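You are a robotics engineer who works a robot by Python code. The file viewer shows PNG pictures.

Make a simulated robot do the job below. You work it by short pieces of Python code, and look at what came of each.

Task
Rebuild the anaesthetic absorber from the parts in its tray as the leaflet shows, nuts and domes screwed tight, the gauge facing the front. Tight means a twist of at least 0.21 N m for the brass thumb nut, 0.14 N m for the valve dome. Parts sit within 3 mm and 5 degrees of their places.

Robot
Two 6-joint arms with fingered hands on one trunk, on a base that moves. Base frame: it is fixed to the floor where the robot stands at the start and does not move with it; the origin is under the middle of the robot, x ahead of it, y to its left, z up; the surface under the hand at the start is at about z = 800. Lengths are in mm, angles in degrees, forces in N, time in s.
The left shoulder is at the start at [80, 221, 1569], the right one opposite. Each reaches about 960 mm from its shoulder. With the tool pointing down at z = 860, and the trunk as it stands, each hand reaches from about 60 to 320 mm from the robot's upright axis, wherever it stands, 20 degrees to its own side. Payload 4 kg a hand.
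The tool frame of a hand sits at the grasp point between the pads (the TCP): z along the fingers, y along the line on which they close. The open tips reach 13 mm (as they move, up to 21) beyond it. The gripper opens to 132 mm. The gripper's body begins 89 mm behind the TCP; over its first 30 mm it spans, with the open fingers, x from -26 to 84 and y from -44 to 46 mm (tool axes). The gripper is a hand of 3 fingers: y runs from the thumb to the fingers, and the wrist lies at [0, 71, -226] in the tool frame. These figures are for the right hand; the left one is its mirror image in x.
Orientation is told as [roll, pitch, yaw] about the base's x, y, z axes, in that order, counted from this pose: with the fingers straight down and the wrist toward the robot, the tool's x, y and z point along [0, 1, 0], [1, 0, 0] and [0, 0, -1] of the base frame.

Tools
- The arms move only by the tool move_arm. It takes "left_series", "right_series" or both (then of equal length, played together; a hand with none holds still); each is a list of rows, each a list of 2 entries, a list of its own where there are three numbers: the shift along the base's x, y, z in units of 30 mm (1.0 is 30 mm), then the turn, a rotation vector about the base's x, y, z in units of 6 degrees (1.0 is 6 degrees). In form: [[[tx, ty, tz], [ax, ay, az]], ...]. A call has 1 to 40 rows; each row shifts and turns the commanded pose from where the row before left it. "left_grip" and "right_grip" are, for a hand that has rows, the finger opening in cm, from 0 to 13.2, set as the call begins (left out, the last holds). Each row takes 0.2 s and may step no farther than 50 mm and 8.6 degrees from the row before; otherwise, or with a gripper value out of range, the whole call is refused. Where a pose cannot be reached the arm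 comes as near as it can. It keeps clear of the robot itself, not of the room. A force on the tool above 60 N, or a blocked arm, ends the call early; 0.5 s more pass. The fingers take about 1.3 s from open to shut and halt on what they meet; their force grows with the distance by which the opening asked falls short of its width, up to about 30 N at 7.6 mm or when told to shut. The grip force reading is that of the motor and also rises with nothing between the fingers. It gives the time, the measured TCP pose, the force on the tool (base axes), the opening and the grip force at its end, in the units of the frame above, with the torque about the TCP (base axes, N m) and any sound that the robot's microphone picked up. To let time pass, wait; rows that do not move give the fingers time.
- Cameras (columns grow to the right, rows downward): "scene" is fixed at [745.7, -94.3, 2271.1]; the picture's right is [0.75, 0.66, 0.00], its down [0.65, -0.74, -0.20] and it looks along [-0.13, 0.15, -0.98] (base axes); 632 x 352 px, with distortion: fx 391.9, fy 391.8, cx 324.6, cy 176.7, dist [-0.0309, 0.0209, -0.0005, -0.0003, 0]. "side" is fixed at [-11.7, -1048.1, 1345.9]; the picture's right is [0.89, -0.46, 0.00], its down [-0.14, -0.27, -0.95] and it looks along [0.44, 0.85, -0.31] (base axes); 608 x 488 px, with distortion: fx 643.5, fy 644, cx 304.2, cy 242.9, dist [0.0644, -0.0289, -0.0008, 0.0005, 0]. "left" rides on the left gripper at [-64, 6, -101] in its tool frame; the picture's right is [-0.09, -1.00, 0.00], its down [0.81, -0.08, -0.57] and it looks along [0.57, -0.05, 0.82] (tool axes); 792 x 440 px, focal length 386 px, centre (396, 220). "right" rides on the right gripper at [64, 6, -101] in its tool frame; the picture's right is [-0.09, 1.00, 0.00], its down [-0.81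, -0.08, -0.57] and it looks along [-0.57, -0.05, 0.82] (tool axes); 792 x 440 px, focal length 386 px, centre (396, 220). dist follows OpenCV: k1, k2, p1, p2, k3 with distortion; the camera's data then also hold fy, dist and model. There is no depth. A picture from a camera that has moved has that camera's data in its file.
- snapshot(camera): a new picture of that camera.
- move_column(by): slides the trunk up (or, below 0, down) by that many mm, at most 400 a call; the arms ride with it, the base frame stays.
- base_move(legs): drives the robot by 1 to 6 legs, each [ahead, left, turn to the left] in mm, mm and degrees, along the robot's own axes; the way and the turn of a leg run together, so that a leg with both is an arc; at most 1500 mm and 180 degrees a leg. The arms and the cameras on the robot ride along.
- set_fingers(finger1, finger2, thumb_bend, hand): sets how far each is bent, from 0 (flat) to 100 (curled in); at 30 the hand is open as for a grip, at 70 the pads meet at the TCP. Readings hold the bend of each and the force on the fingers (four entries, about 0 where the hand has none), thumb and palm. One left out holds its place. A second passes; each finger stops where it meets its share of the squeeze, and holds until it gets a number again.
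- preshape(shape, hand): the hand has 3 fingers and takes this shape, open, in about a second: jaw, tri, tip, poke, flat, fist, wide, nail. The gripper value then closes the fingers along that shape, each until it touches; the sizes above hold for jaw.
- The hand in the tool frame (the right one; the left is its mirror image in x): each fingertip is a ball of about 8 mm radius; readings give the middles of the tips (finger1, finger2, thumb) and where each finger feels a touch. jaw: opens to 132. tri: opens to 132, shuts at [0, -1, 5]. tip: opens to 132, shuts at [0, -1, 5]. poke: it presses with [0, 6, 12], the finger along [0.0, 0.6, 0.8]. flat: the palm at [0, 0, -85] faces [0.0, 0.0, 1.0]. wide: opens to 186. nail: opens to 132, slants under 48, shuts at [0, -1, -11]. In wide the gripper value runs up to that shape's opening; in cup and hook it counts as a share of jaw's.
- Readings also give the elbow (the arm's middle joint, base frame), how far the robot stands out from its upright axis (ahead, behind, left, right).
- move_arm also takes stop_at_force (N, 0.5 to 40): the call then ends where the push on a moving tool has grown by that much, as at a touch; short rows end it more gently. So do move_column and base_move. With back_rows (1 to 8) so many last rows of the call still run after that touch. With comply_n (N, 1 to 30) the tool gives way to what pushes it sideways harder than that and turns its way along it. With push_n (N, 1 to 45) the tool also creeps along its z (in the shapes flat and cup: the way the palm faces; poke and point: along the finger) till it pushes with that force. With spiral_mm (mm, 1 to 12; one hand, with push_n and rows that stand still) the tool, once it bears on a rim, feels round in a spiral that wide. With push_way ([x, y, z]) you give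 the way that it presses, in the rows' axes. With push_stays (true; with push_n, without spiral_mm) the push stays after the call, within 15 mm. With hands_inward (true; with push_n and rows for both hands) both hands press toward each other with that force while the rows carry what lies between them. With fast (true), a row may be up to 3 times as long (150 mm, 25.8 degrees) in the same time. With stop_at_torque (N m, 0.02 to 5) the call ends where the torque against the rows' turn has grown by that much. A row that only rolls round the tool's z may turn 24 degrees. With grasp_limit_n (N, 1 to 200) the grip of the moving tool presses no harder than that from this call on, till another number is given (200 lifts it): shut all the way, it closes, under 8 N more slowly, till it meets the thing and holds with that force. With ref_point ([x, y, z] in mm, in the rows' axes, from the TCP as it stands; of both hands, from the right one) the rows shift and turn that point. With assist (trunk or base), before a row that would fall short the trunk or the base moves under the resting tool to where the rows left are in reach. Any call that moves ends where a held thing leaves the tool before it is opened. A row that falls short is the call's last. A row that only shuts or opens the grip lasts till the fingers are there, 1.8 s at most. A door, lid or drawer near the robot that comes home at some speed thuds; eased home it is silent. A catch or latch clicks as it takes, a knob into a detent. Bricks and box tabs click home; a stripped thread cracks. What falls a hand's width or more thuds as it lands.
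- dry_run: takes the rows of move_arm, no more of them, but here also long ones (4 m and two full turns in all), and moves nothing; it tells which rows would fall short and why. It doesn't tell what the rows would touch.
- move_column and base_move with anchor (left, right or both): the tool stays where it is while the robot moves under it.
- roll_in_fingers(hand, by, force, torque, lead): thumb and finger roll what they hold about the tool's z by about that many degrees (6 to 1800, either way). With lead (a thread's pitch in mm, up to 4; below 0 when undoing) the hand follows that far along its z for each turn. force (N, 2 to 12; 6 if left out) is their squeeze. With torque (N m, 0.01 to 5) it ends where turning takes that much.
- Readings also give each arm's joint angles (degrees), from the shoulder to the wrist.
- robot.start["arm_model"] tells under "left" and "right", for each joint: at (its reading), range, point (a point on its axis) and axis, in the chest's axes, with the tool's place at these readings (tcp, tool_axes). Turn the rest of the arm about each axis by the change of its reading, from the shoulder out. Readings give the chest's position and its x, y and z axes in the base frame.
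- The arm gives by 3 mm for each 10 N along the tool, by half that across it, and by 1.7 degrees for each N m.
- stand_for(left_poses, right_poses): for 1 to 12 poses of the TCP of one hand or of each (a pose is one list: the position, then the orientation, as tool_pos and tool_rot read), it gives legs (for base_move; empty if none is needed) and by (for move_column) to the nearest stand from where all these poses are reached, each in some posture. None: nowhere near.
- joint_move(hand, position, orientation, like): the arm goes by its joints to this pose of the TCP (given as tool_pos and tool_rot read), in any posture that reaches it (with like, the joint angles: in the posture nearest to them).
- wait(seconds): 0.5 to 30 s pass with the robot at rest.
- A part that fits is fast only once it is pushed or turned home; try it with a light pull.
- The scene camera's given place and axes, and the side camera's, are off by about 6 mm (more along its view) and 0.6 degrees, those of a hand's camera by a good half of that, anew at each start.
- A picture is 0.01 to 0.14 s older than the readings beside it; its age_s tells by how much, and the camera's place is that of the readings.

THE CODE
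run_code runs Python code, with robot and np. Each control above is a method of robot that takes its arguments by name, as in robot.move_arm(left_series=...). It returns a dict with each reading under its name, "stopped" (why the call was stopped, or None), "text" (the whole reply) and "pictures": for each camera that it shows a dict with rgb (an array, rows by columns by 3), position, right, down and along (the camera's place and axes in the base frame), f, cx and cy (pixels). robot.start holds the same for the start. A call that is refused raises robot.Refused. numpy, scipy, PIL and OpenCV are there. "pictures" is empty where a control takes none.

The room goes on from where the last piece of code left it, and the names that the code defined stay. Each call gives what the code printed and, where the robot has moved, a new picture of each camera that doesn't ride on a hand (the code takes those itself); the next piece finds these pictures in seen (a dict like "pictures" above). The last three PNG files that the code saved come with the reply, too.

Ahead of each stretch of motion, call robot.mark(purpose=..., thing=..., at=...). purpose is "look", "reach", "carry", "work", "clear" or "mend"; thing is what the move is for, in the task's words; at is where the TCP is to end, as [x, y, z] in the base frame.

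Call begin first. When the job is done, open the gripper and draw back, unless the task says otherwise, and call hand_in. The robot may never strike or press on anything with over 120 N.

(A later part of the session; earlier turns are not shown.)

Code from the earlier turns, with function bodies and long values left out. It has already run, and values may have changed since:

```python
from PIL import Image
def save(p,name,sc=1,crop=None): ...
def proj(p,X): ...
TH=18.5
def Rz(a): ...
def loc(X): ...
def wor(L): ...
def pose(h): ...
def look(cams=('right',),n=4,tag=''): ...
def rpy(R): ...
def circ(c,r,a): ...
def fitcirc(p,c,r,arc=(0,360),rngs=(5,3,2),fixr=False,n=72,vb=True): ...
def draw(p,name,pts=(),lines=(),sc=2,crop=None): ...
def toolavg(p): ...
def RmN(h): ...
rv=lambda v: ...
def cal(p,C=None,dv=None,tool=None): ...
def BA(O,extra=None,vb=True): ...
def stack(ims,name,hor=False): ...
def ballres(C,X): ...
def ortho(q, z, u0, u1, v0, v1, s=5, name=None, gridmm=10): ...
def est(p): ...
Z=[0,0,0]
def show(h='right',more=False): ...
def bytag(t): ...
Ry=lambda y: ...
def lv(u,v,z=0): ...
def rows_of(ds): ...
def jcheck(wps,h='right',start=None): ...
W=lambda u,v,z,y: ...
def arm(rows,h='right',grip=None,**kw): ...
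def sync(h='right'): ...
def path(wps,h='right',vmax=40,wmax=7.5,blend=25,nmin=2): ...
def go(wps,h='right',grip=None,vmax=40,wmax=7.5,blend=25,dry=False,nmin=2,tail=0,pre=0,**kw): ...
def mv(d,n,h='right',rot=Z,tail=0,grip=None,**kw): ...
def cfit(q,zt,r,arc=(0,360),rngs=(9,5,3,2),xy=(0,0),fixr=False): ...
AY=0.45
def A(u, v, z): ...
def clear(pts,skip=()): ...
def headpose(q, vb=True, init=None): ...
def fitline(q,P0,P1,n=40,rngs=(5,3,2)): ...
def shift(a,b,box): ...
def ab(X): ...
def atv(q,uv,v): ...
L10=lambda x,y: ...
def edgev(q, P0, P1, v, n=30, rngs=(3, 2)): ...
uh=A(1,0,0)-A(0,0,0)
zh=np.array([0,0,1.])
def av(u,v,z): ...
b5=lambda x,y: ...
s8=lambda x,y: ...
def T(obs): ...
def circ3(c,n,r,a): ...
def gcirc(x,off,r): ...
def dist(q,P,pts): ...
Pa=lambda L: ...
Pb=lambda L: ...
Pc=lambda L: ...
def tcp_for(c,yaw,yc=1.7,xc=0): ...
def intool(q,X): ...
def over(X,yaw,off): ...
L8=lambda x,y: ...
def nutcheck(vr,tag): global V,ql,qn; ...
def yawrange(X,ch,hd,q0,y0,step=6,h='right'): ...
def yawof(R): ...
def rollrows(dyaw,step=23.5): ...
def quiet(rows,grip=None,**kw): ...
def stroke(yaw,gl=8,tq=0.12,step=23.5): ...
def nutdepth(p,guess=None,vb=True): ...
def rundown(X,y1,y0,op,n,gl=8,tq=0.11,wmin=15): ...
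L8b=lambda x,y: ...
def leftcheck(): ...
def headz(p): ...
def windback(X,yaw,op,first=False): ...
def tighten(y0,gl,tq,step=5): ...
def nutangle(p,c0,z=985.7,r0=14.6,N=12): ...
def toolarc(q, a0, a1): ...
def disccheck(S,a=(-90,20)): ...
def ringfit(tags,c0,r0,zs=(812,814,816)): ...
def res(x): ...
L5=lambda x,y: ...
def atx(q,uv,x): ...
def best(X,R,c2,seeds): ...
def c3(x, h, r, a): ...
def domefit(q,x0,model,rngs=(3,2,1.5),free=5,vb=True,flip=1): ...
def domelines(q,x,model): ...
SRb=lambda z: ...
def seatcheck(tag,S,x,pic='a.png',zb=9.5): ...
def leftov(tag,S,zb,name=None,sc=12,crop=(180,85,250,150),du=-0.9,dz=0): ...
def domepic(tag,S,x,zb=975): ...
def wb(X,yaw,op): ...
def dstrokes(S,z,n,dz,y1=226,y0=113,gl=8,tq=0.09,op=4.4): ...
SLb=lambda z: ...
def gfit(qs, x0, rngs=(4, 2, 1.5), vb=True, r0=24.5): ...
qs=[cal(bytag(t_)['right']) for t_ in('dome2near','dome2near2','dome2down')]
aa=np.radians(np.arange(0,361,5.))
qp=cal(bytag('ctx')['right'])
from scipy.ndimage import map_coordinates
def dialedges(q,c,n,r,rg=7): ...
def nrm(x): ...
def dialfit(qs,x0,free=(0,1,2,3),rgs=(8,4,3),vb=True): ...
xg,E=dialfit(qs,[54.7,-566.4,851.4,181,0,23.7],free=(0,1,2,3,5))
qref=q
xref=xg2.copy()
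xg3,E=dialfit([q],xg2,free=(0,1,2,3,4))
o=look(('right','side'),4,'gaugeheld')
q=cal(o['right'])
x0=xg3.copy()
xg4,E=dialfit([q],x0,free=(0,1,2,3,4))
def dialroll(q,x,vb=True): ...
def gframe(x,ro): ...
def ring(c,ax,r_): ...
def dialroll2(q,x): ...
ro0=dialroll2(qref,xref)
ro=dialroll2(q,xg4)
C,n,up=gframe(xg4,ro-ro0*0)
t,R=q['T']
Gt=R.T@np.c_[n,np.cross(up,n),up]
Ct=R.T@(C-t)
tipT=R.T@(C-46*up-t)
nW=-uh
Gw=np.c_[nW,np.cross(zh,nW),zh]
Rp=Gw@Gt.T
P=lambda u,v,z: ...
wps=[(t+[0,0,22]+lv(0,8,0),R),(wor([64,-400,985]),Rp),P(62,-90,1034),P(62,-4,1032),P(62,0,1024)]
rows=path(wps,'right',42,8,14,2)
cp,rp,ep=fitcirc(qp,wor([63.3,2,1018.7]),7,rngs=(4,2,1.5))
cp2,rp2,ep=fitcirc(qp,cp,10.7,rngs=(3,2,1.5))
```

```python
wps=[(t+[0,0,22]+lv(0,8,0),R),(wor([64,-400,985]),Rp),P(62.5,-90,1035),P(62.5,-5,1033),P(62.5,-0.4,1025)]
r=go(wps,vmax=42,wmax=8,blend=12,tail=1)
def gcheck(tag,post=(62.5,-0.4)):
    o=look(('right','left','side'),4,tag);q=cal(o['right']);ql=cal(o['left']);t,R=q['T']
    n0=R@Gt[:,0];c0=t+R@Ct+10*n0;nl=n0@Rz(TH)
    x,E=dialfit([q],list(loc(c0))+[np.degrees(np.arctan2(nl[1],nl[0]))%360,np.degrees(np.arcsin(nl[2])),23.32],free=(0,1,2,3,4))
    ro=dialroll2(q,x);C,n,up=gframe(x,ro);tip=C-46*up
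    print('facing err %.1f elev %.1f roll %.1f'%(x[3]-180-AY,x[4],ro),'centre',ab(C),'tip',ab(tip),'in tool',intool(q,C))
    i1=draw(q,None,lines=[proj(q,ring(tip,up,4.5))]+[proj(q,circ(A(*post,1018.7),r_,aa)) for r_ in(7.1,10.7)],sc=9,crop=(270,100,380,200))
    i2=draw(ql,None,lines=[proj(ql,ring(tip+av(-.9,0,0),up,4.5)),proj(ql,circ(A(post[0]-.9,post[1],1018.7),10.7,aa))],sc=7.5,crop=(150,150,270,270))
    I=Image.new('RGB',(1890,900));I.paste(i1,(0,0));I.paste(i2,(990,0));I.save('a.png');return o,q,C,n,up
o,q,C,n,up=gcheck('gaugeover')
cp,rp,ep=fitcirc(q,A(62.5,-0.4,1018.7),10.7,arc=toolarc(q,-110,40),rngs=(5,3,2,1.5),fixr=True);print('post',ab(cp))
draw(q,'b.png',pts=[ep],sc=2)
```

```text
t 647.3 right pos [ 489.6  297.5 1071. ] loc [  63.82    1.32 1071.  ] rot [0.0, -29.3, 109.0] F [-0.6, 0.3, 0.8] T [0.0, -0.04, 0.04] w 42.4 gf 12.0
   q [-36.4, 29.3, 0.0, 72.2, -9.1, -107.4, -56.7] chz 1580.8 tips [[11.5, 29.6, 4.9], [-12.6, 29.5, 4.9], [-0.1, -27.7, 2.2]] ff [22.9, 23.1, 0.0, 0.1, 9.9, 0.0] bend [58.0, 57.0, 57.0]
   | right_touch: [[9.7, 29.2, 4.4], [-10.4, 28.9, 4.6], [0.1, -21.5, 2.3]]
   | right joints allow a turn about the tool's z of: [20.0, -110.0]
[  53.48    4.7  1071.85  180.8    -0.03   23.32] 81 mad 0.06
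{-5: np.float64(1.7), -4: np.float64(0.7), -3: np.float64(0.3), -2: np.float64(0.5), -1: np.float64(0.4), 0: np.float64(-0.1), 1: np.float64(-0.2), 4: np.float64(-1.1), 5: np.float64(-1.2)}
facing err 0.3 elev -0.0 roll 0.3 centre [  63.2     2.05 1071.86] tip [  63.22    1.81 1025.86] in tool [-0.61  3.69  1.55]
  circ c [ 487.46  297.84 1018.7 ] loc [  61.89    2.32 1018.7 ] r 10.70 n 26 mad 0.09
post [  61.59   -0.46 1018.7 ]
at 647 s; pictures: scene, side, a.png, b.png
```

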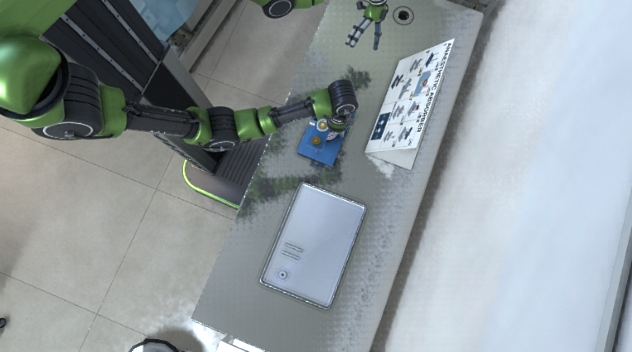

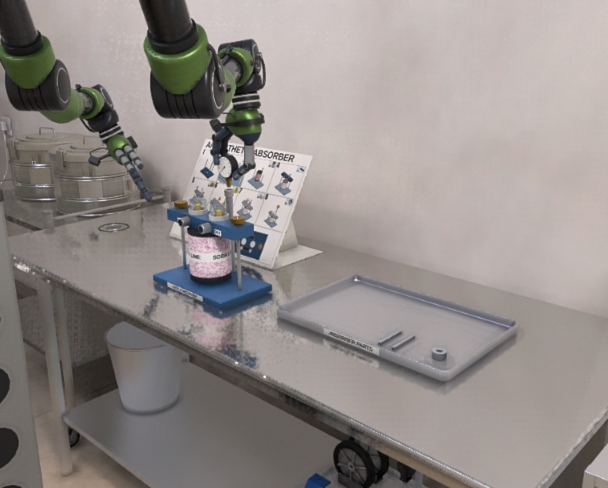

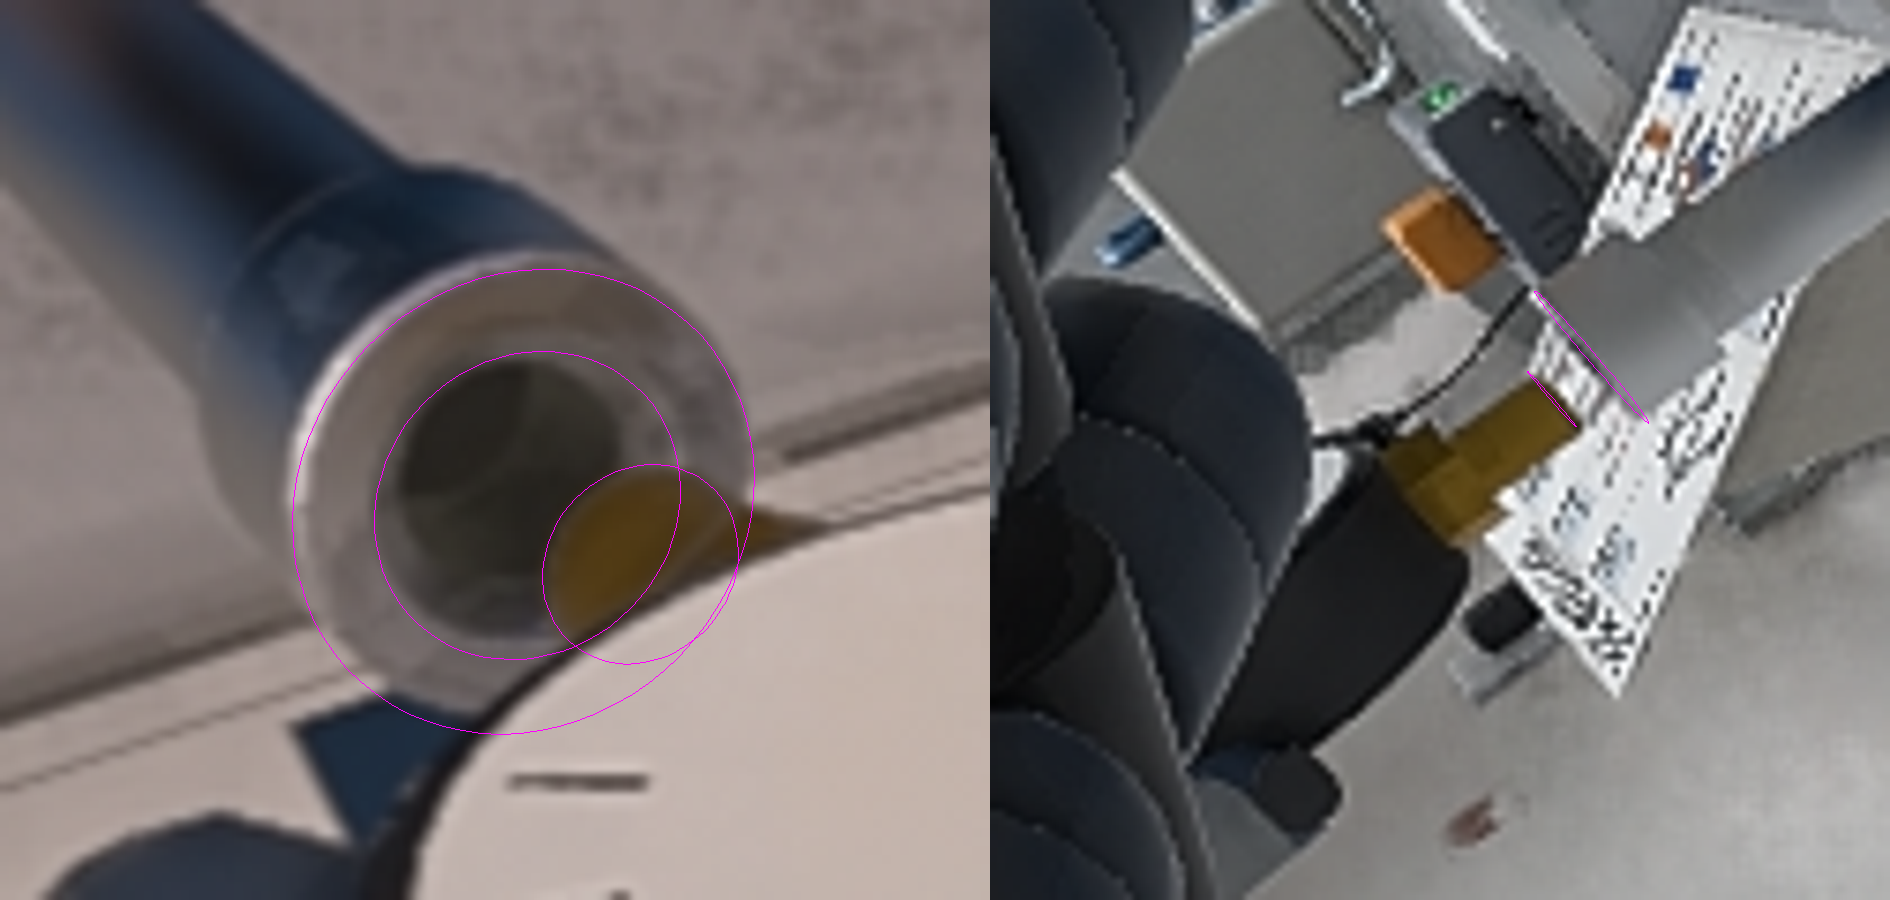

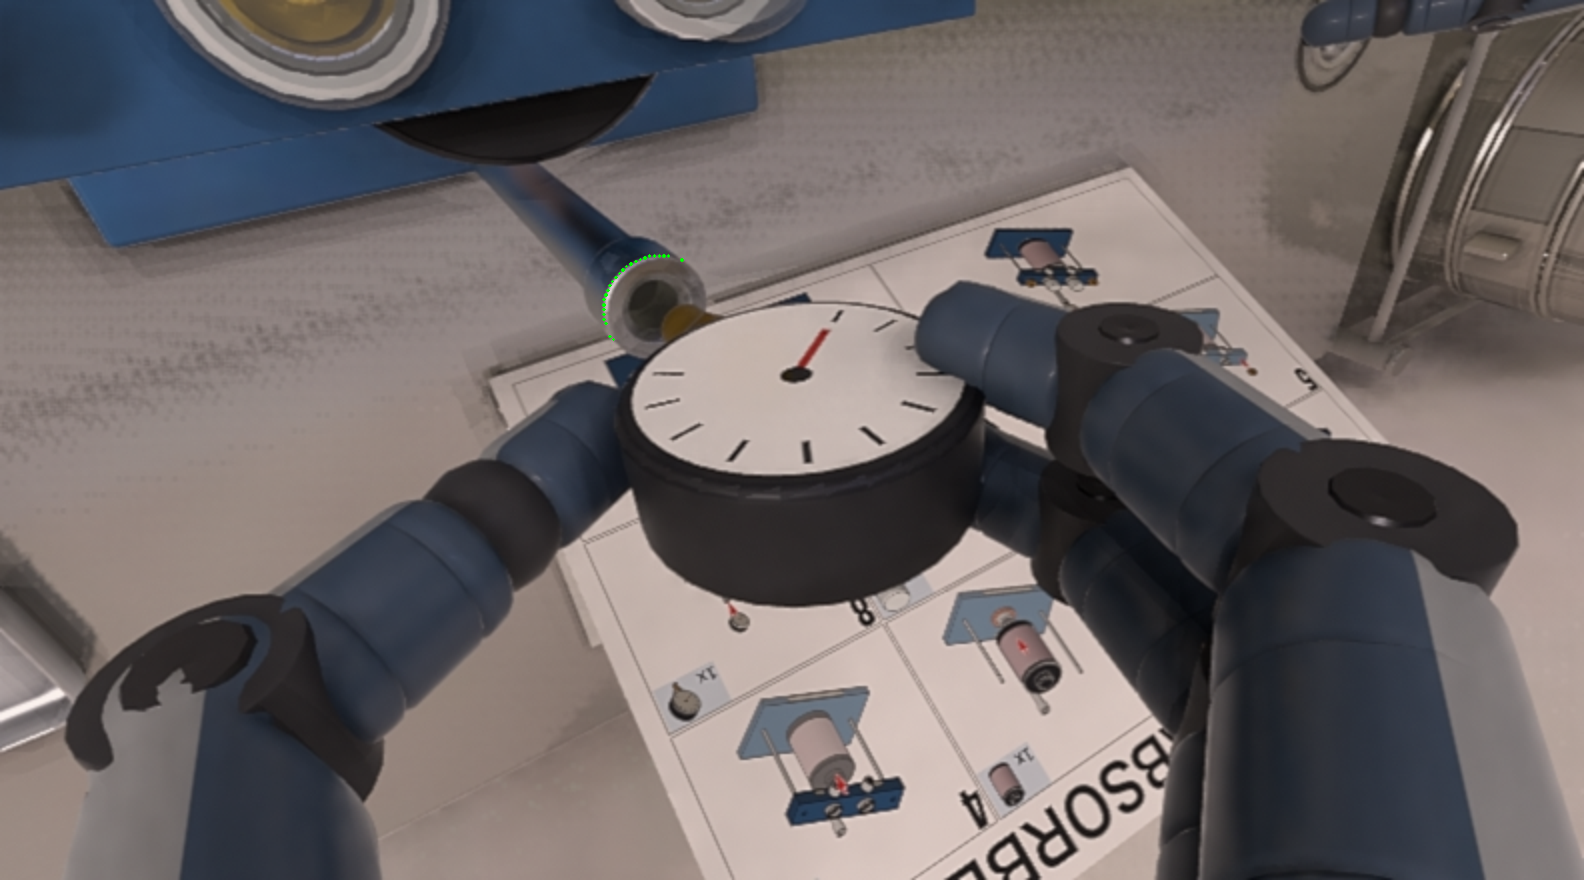

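```python
rows=rows_of([av(-0.6,-1.1,-2),av(-0.3,-0.6,-2)]+[av(0,0,-2.2)]*10)
r=arm(rows,stop_at_force=4)
o,q,C,n,up=gcheck('gaugein',(62,-0.4))
```

```text
t 650.1 right pos [ 488.9  293.1 1051.2] loc [  61.76   -2.63 1051.2 ] rot [0.1, -29.3, 109.1] F [-3.0, 0.6, -0.2] T [0.01, -0.01, 0.07] w 42.1 gf 12.3
   q [-36.2, 28.5, 0.0, 70.2, -9.0, -104.6, -56.6] chz 1579.6 tips [[11.5, 29.6, 4.9], [-12.6, 29.5, 4.9], [0.1, -26.7, 3.2]] ff [24.3, 22.3, 0.0, 0.0, 10.2, 0.1] bend [57.0, 57.0, 58.0]
   | right_touch: [[10.0, 30.6, 4.6], [-9.7, 29.7, 3.8], [0.4, -20.9, 2.9]]
   | right joints allow a turn about the tool's z of: [40.0, -110.0]
   | heard: snap
   | stopped in row 12 (right hand): the force on the tool changed by as much as was asked; the commanded pose now lies on the row's line, as far along as the tool got
[  51.78    1.85 1052.37  180.87    0.12   23.32] 82 mad 0.06
{-5: np.float64(1.7), -4: np.float64(0.8), -3: np.float64(0.5), -2: np.float64(0.7), -1: np.float64(0.6), 0: np.float64(0.1), 1: np.float64(0.0), 4: np.float64(-0.8), 5: np.float64(-1.1)}
facing err 0.4 elev 0.1 roll 0.5 centre [  61.47   -0.78 1052.35] tip [  61.39   -1.19 1006.36] in tool [-0.59  4.26  1.52]
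at 650 s; pictures: scene, side, a.png
```

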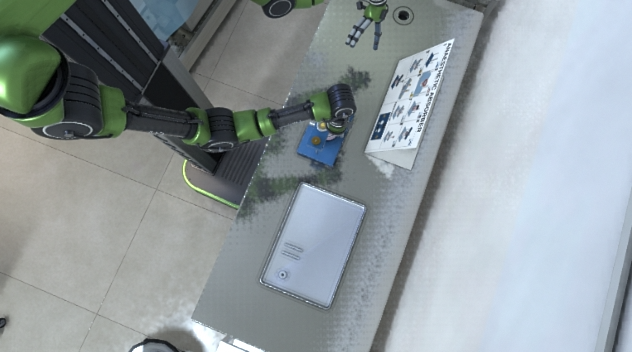

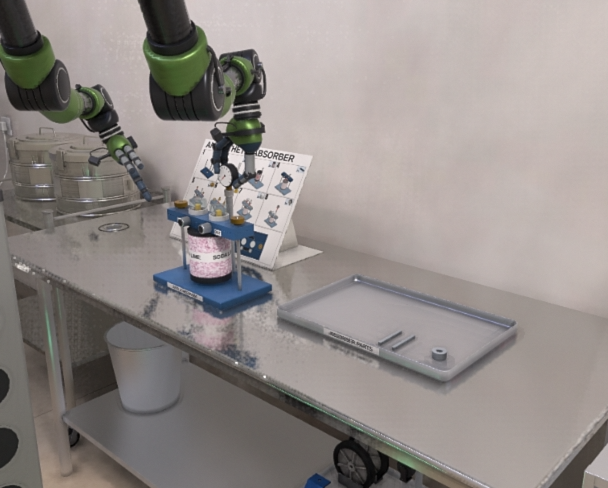

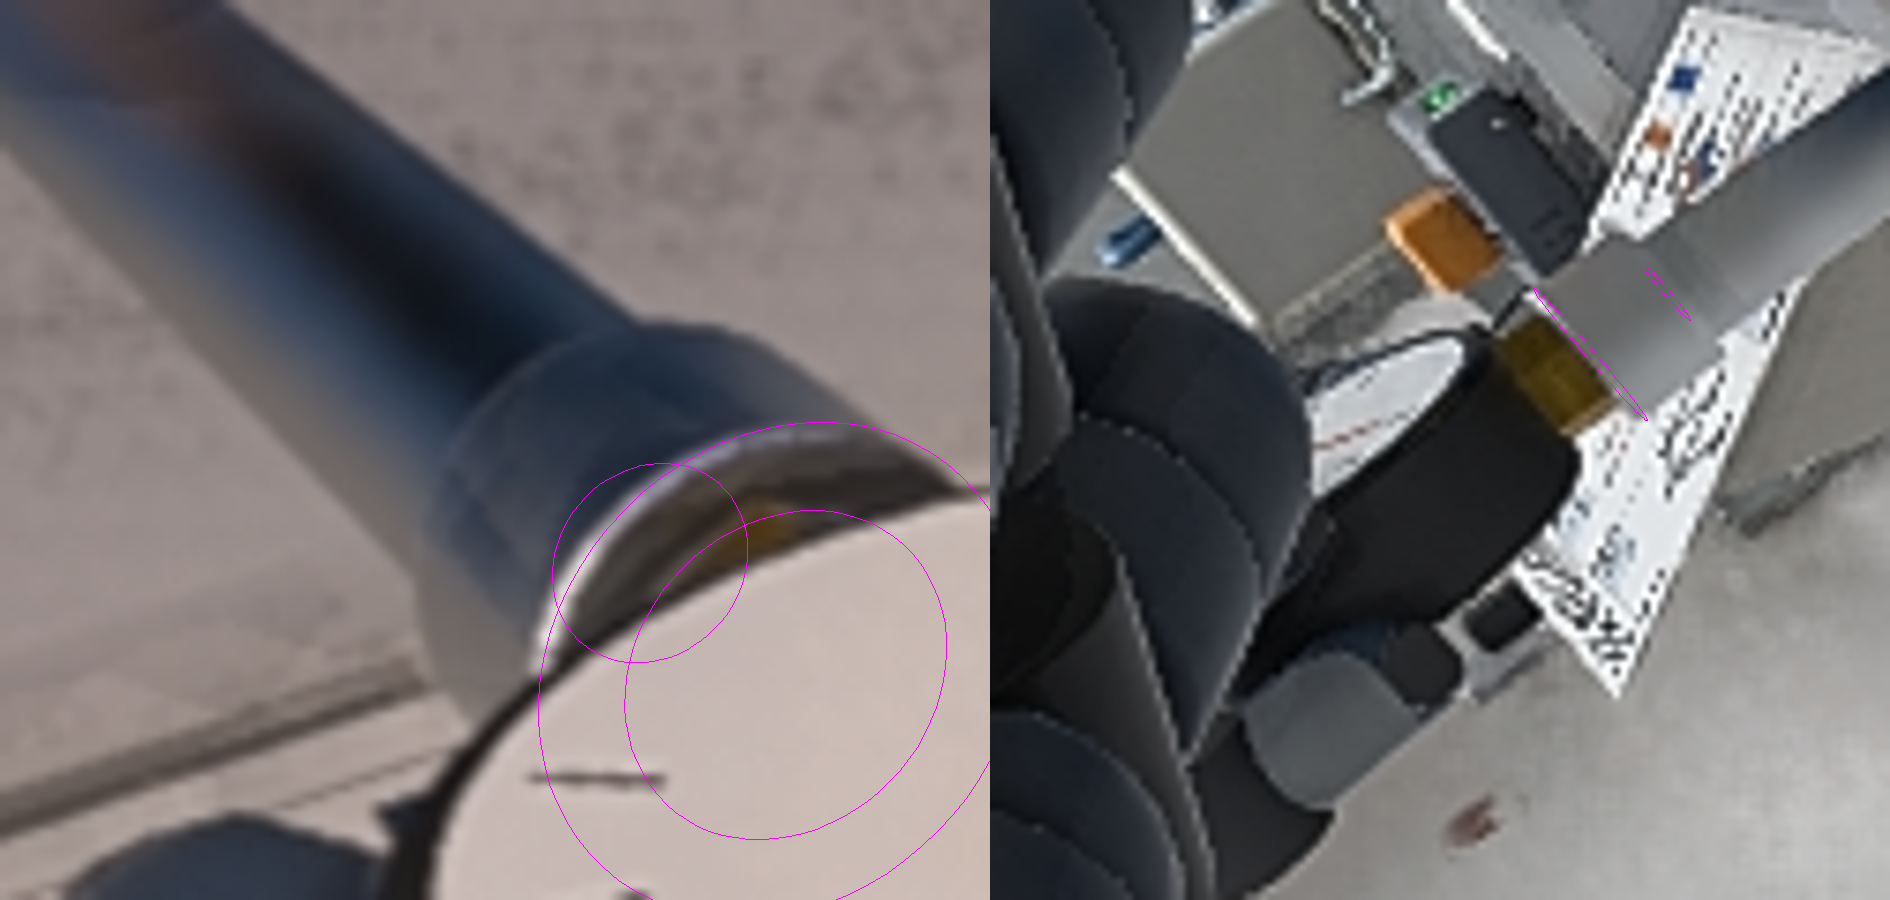

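```python
robot.mark(purpose='work',thing='gauge',at=pose('right')[0].tolist())
r=arm(rows_of([av(-0.5,0.2,-1.2)]+[av(0,0,-1.2)]*2),stop_at_force=7)
o,q,C,n,up=gcheck('gaugepress',(62,-0.4));l1=o['left']
r=arm(rows_of([av(0,0,1.0)]*4),stop_at_force=3.5)
o,q,C,n,up=gcheck('gaugepull',(62,-0.4));l2=o['left']
I=Image.new('RGB',(1800,900))
for i,l_ in enumerate((l1,l2)): I.paste(draw(l_,None,sc=15,crop=(195,170,255,230)),(900*i,0))
I.save('b.png')
```

```text
t 650.9 right pos [ 488.8  293.2 1051. ] loc [  61.69   -2.5  1051.  ] rot [-0.1, -29.4, 109.0] F [-0.2, 0.1, 3.1] T [0.07, 0.03, 0.02] w 42.1 gf 12.3
   q [-36.2, 28.4, 0.0, 70.3, -9.0, -104.5, -56.4] chz 1579.8 tips [[11.5, 29.6, 4.9], [-12.6, 29.5, 4.9], [0.1, -26.7, 3.2]] ff [23.2, 23.3, 0.0, 0.0, 9.9, 0.0] bend [57.0, 57.0, 58.0]
   | right_touch: [[10.0, 28.9, 3.7], [-10.1, 29.7, 4.0], [0.5, -20.6, 3.0]]
   | right joints allow a turn about the tool's z of: [40.0, -110.0]
[  51.78    2.31 1052.09  180.82    0.09   23.32] 80 mad 0.06
{-5: np.float64(1.5), -4: np.float64(0.6), -3: np.float64(0.4), -2: np.float64(0.6), -1: np.float64(0.5), 0: np.float64(-0.0), 1: np.float64(-0.0), 4: np.float64(-1.0), 5: np.float64(-1.1)}
facing err 0.4 elev 0.1 roll 0.4 centre [  61.48   -0.33 1052.07] tip [  61.41   -0.65 1006.07] in tool [-0.67  4.31  1.46]
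t 652.1 right pos [ 488.8  293.1 1051.2] loc [  61.66   -2.6  1051.2 ] rot [0.1, -29.3, 109.0] F [-0.4, 0.6, 0.4] T [0.01, 0.01, 0.03] w 42.1 gf 12.2
   q [-36.2, 28.4, 0.0, 70.3, -9.0, -104.7, -56.5] chz 1579.6 tips [[11.5, 29.6, 4.9], [-12.6, 29.5, 4.9], [0.1, -26.7, 3.2]] ff [23.7, 22.9, 0.0, 0.0, 10.1, 0.0] bend [57.0, 57.0, 58.0]
   | right_touch: [[10.4, 29.5, 4.6], [-10.0, 29.8, 4.4], [0.5, -21.2, 2.8]]
   | right joints allow a turn about the tool's z of: [40.0, -110.0]
[  51.78    2.28 1052.22  180.91    0.21   23.32] 80 mad 0.06
{-5: np.float64(1.6), -4: np.float64(0.7), -3: np.float64(0.4), -2: np.float64(0.6), -1: np.float64(0.6), 0: np.float64(0.1), 1: np.float64(0.1), 4: np.float64(-1.0), 5: np.float64(-1.1)}
facing err 0.5 elev 0.2 roll 0.4 centre [  61.48   -0.35 1052.19] tip [  61.32   -0.67 1006.19] in tool [-0.69  4.33  1.51]
at 652 s; pictures: scene, side, a.png, b.png
```

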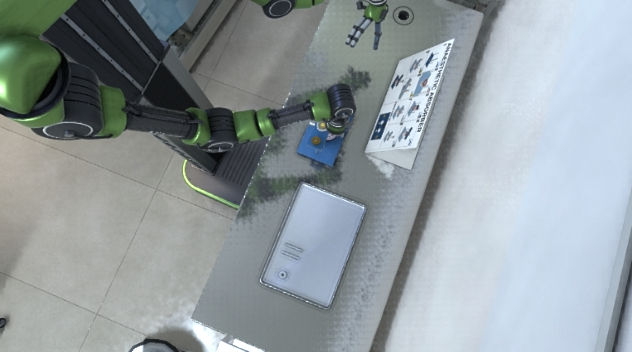

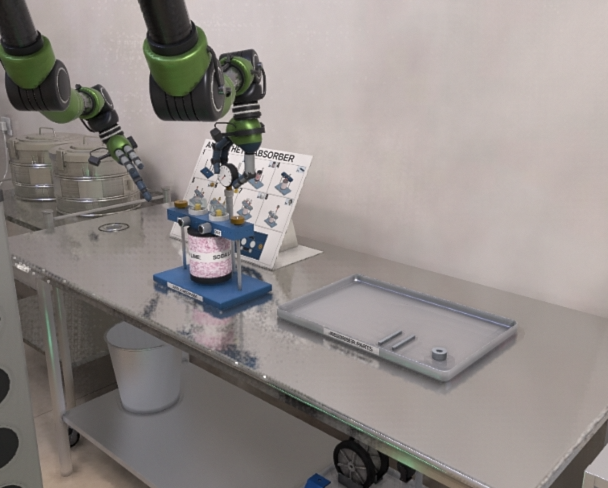

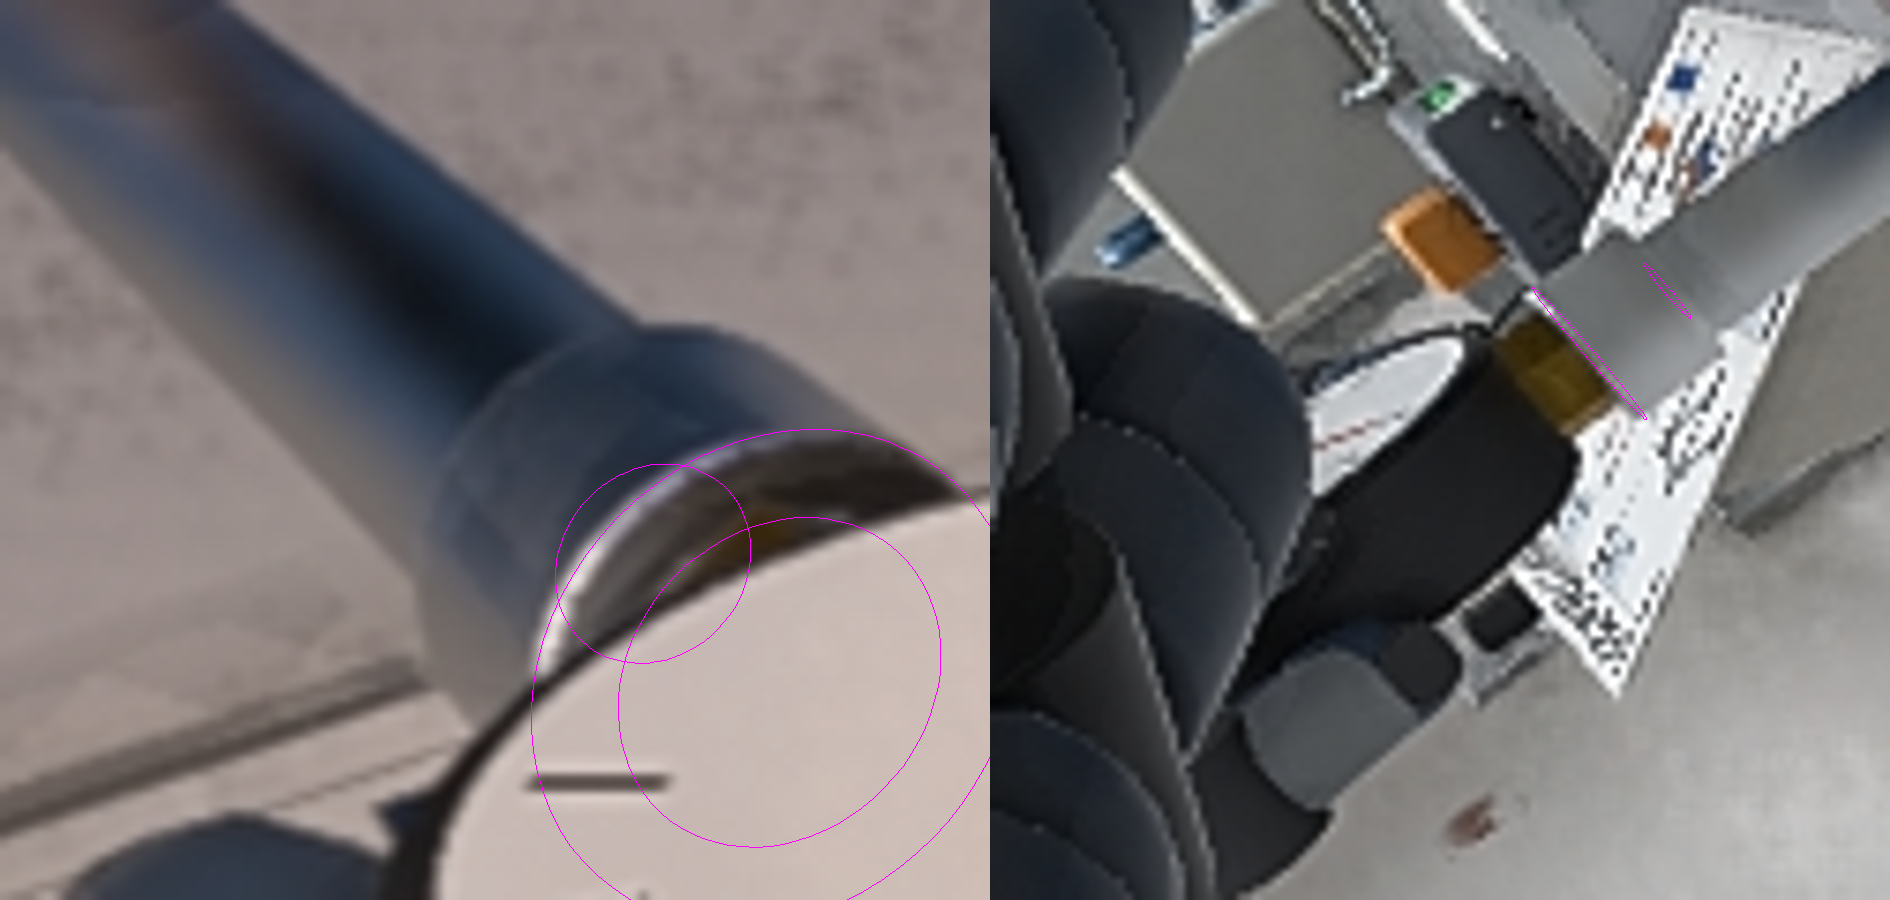

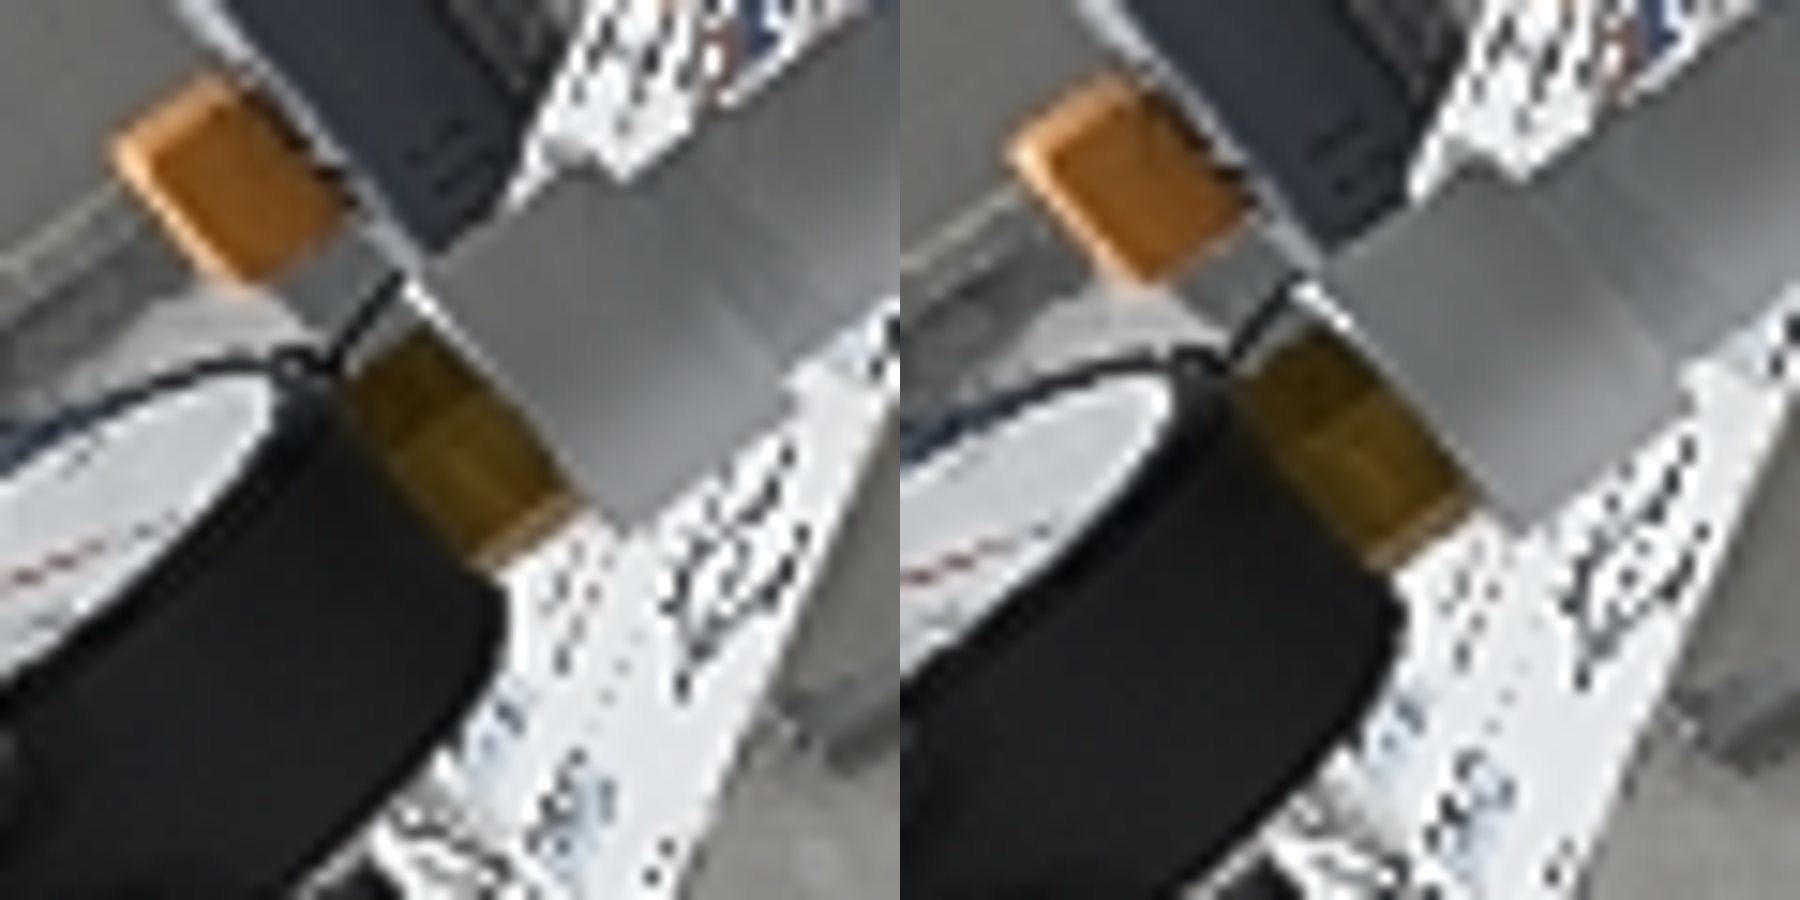

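```python
r=arm(rows_of([av(0,0,1.3)]*3)+[[Z,Z]]*2)
o,q,C,n,up=gcheck('gaugepull2',(62,-0.4));l2=o['left']
I=Image.new('RGB',(1800,900))
for i,l_ in enumerate((l1,l2)): I.paste(draw(l_,None,sc=15,crop=(195,170,255,230)),(900*i,0))
I.save('a.png')
```

```text
t 653.3 right pos [ 489.   291.7 1055.4] loc [  61.41   -3.99 1055.4 ] rot [0.0, -29.4, 109.0] F [-0.3, 1.2, -0.2] T [0.04, 0.03, -0.02] w 41.8 gf 12.4
   q [-36.1, 28.3, 0.0, 71.2, -9.0, -105.4, -56.6] chz 1579.7 tips [[11.5, 29.6, 4.9], [-12.6, 29.5, 4.9], [-0.4, -28.0, 3.4]] ff [23.6, 23.6, 0.0, 0.0, 9.9, 0.0] bend [57.0, 57.0, 58.0]
   | right_mean force: [-0.66, 1.62, -0.83]
   | right_touch: [[10.1, 29.8, 4.0], [-10.5, 29.9, 4.3], [-0.2, -20.9, 3.3]]
   | right joints allow a turn about the tool's z of: [30.0, -110.0]
   | heard: pop
[  51.04    0.81 1056.76  180.78    0.12   23.32] 81 mad 0.05
{-5: np.float64(0.8), -4: np.float64(0.3), -3: np.float64(-0.0), -2: np.float64(0.2), -1: np.float64(0.1), 0: np.float64(-0.4), 1: np.float64(-0.4), 4: np.float64(-1.3), 5: np.float64(-1.5)}
facing err 0.3 elev 0.1 roll 0.0 centre [  60.72   -1.83 1056.74] tip [  60.62   -1.83 1010.74] in tool [-0.66  4.12  1.78]
at 653 s; pictures: scene, side, a.png
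```

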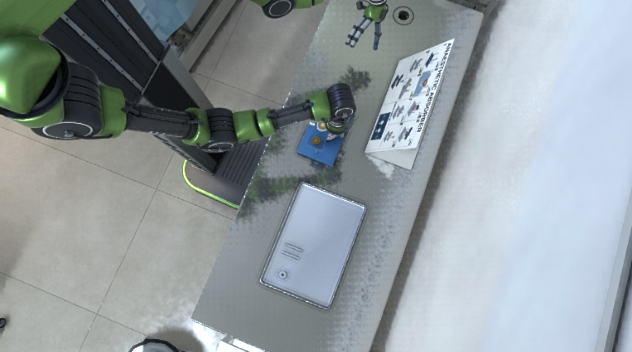

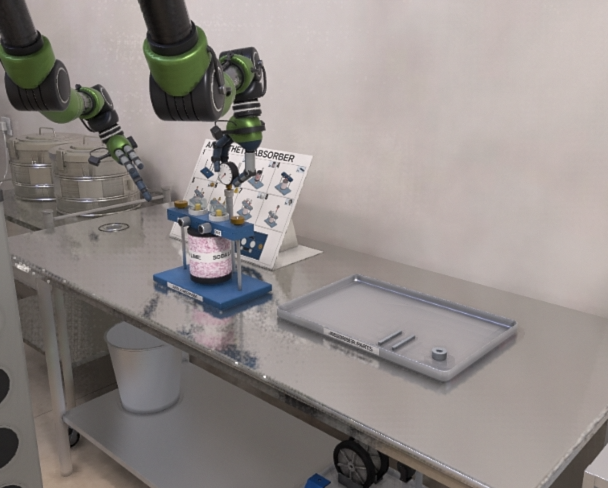

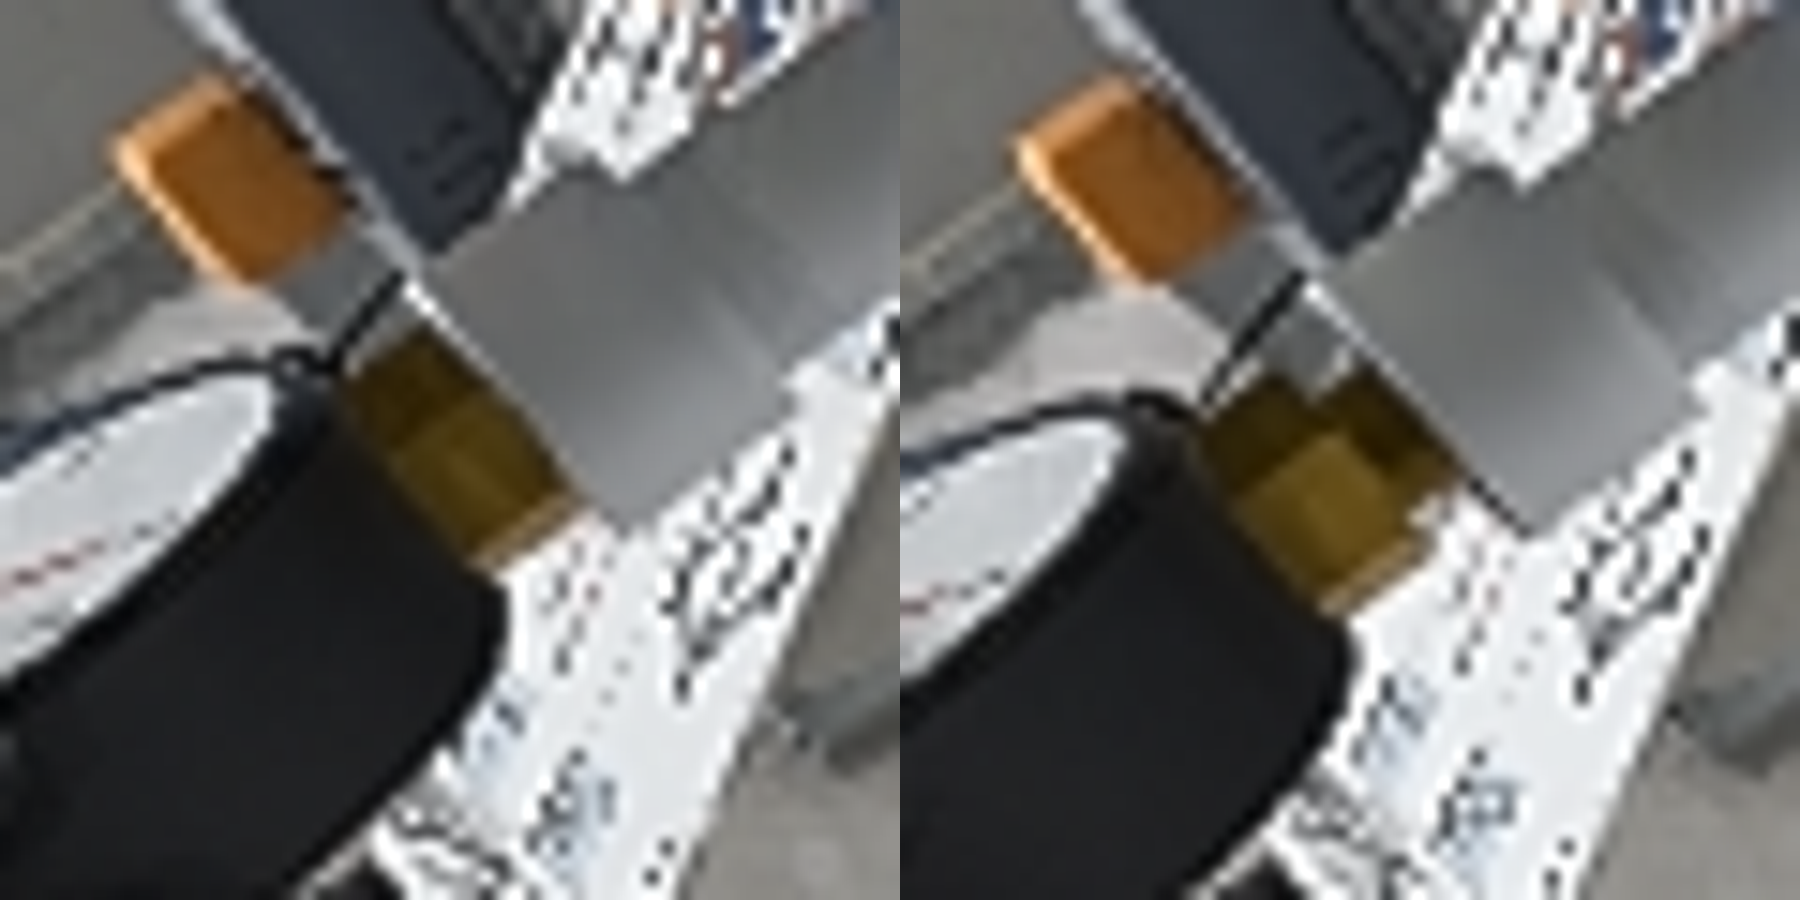

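```python
robot.mark(purpose='mend',thing='gauge',at=A(61.4,-5,1051).tolist())
r=arm(rows_of([av(0.2,0.5,-2.2),av(0.1,0.4,-2.2),av(0,0,-2.2),av(0,0,-2.0)])+[[Z,Z]]*2)
o,q,C,n,up=gcheck('gaugein2',(62,-0.4));l2=o['left']
I=Image.new('RGB',(1800,900))
for i,l_ in enumerate((l1,l2)): I.paste(draw(l_,None,sc=15,crop=(195,170,255,230)),(900*i,0))
I.save('a.png')
```

```text
t 654.6 right pos [ 488.7  292.8 1050.4] loc [  61.47   -2.85 1050.4 ] rot [-0.1, -29.5, 109.2] F [-2.5, 0.3, 6.1] T [0.1, 0.03, 0.03] w 42.2 gf 12.2
   q [-36.1, 28.5, 0.0, 70.0, -8.8, -104.2, -56.5] chz 1582.1 tips [[11.5, 29.6, 4.9], [-12.6, 29.5, 4.9], [0.1, -27.3, 3.1]] ff [24.4, 23.0, 0.0, 0.0, 9.4, 0.1] bend [57.0, 57.0, 58.0]
   | right_mean force: [-1.77, -0.24, 5.9]
   | right_touch: [[9.9, 29.6, 3.6], [-10.0, 30.3, 4.2], [0.5, -20.7, 2.8]]
   | right joints allow a turn about the tool's z of: [40.0, -110.0]
   | heard: snap
[  51.38    2.21 1052.47  180.79    0.18   23.32] 82 mad 0.07
{-5: np.float64(1.4), -4: np.float64(0.7), -3: np.float64(0.5), -2: np.float64(0.7), -1: np.float64(0.6), 0: np.float64(0.2), 1: np.float64(0.2), 4: np.float64(-0.9), 5: np.float64(-1.1)}
facing err 0.3 elev 0.2 roll 0.5 centre [  61.08   -0.43 1052.44] tip [  60.94   -0.84 1006.44] in tool [-0.65  4.46  1.3 ]
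at 655 s; pictures: scene, side, a.png
```

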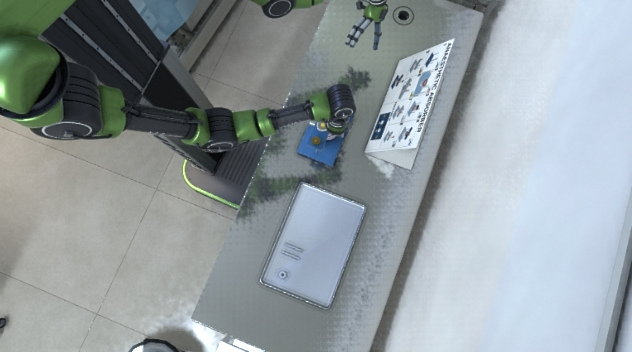

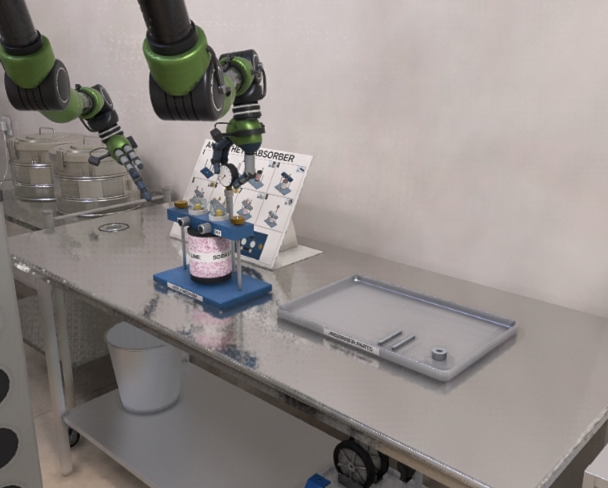

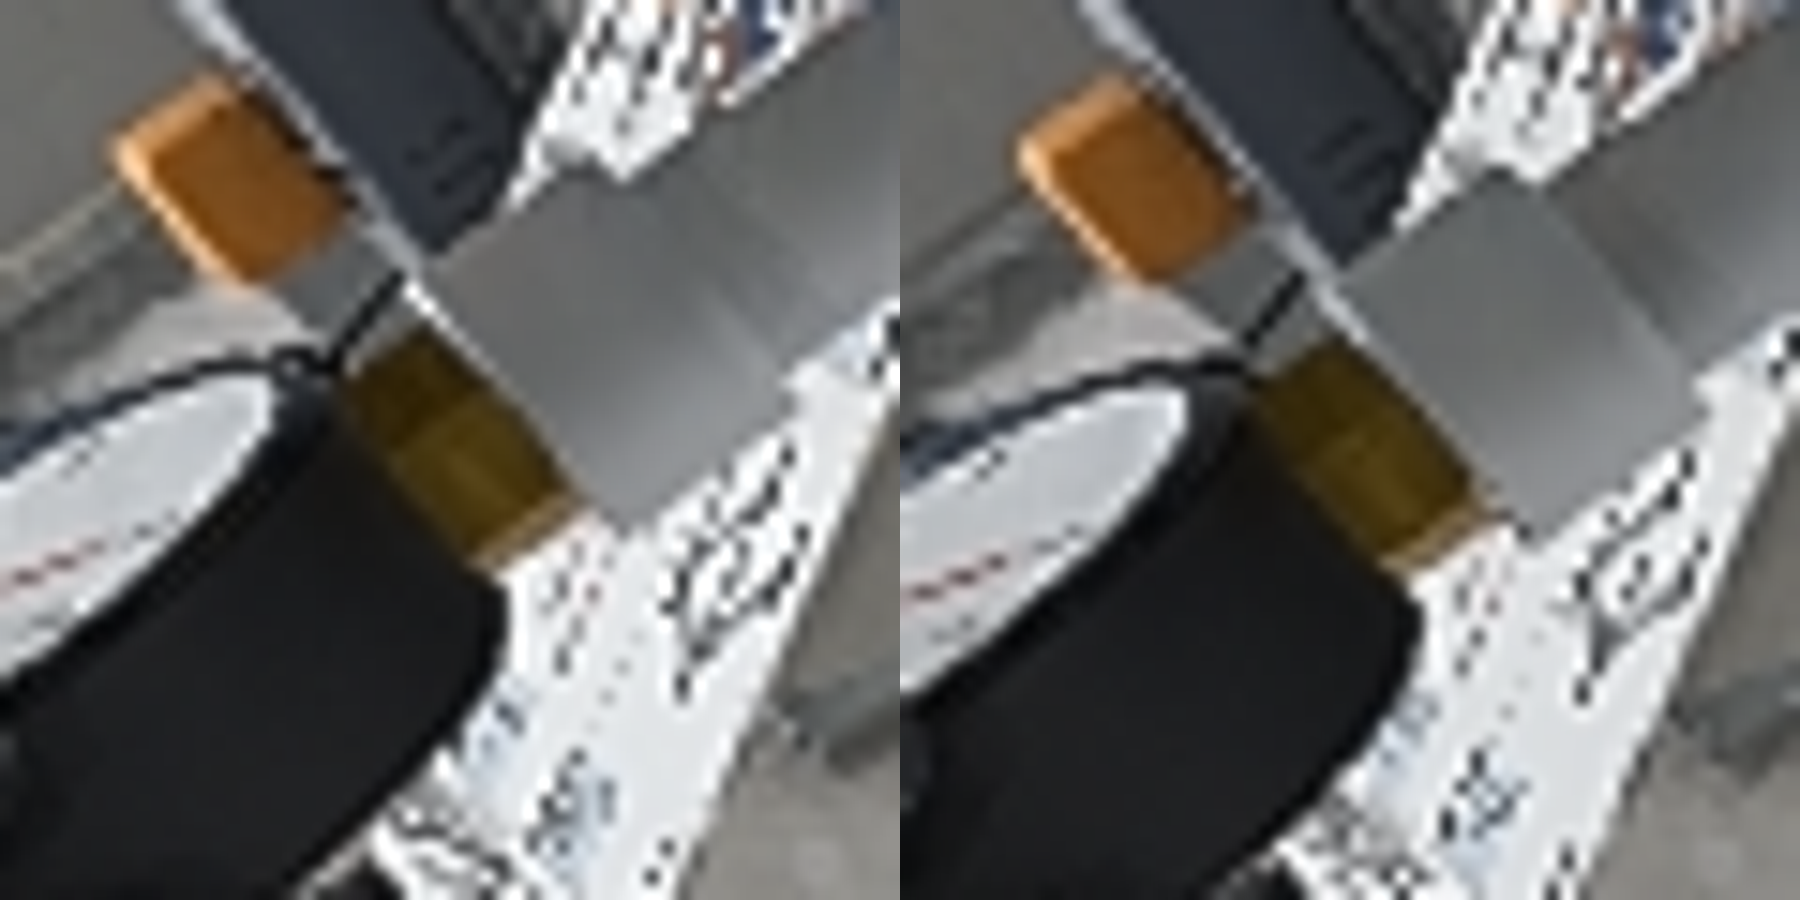

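```python
robot.mark(purpose='clear',thing='gauge',at=(pose('right')[0]-60*Rp[:,2]).tolist())
r=arm(rows_of([av(0,0,-1.2)])+[[Z,Z]]*2,grip=4.9)
o,q,C,n,up=gcheck('gaugerel1',(62,-0.4));l2=o['left']
I=Image.new('RGB',(1900,900));I.paste(draw(q,None,sc=3.3,crop=(250,60,553,332)),(0,0));I.paste(draw(l2,None,sc=15,crop=(195,170,255,230)),(1000,0));I.save('a.png')
```

```text
t 655.8 right pos [ 490.5  290.7 1049. ] loc [  62.51   -5.42 1049.  ] rot [-0.1, -29.7, 109.2] F [-1.9, -5.6, 7.5] T [0.23, 0.06, 0.06] w 48.6 gf 0.1
   q [-36.0, 28.4, 0.0, 69.9, -8.8, -103.9, -56.7] chz 1581.5 tips [[12.5, 32.0, 4.5], [-11.9, 32.1, 5.2], [-0.5, -34.4, 4.7]] ff [25.6, 22.1, 0.0, 0.0, 0.0, 0.0] bend [56.0, 55.0, 56.0]
   | right_mean force: [-1.71, -3.88, 6.64]
   | right_touch: [[10.0, 31.5, 4.4], [-10.6, 32.0, 5.0], -]
   | right joints allow a turn about the tool's z of: [50.0, -110.0]
[  51.94    0.95 1052.41  180.73    0.12   23.32] 82 mad 0.07
{-5: np.float64(1.8), -4: np.float64(0.9), -3: np.float64(0.6), -2: np.float64(0.8), -1: np.float64(0.7), 0: np.float64(0.2), 1: np.float64(0.1), 2: np.float64(-0.3), 4: np.float64(-0.9), 5: np.float64(-0.9)}
facing err 0.3 elev 0.1 roll 0.4 centre [  61.63   -1.71 1052.39] tip [  61.54   -2.03 1006.39] in tool [-0.48  6.66  0.78]
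at 656 s; pictures: scene, side, a.png
```

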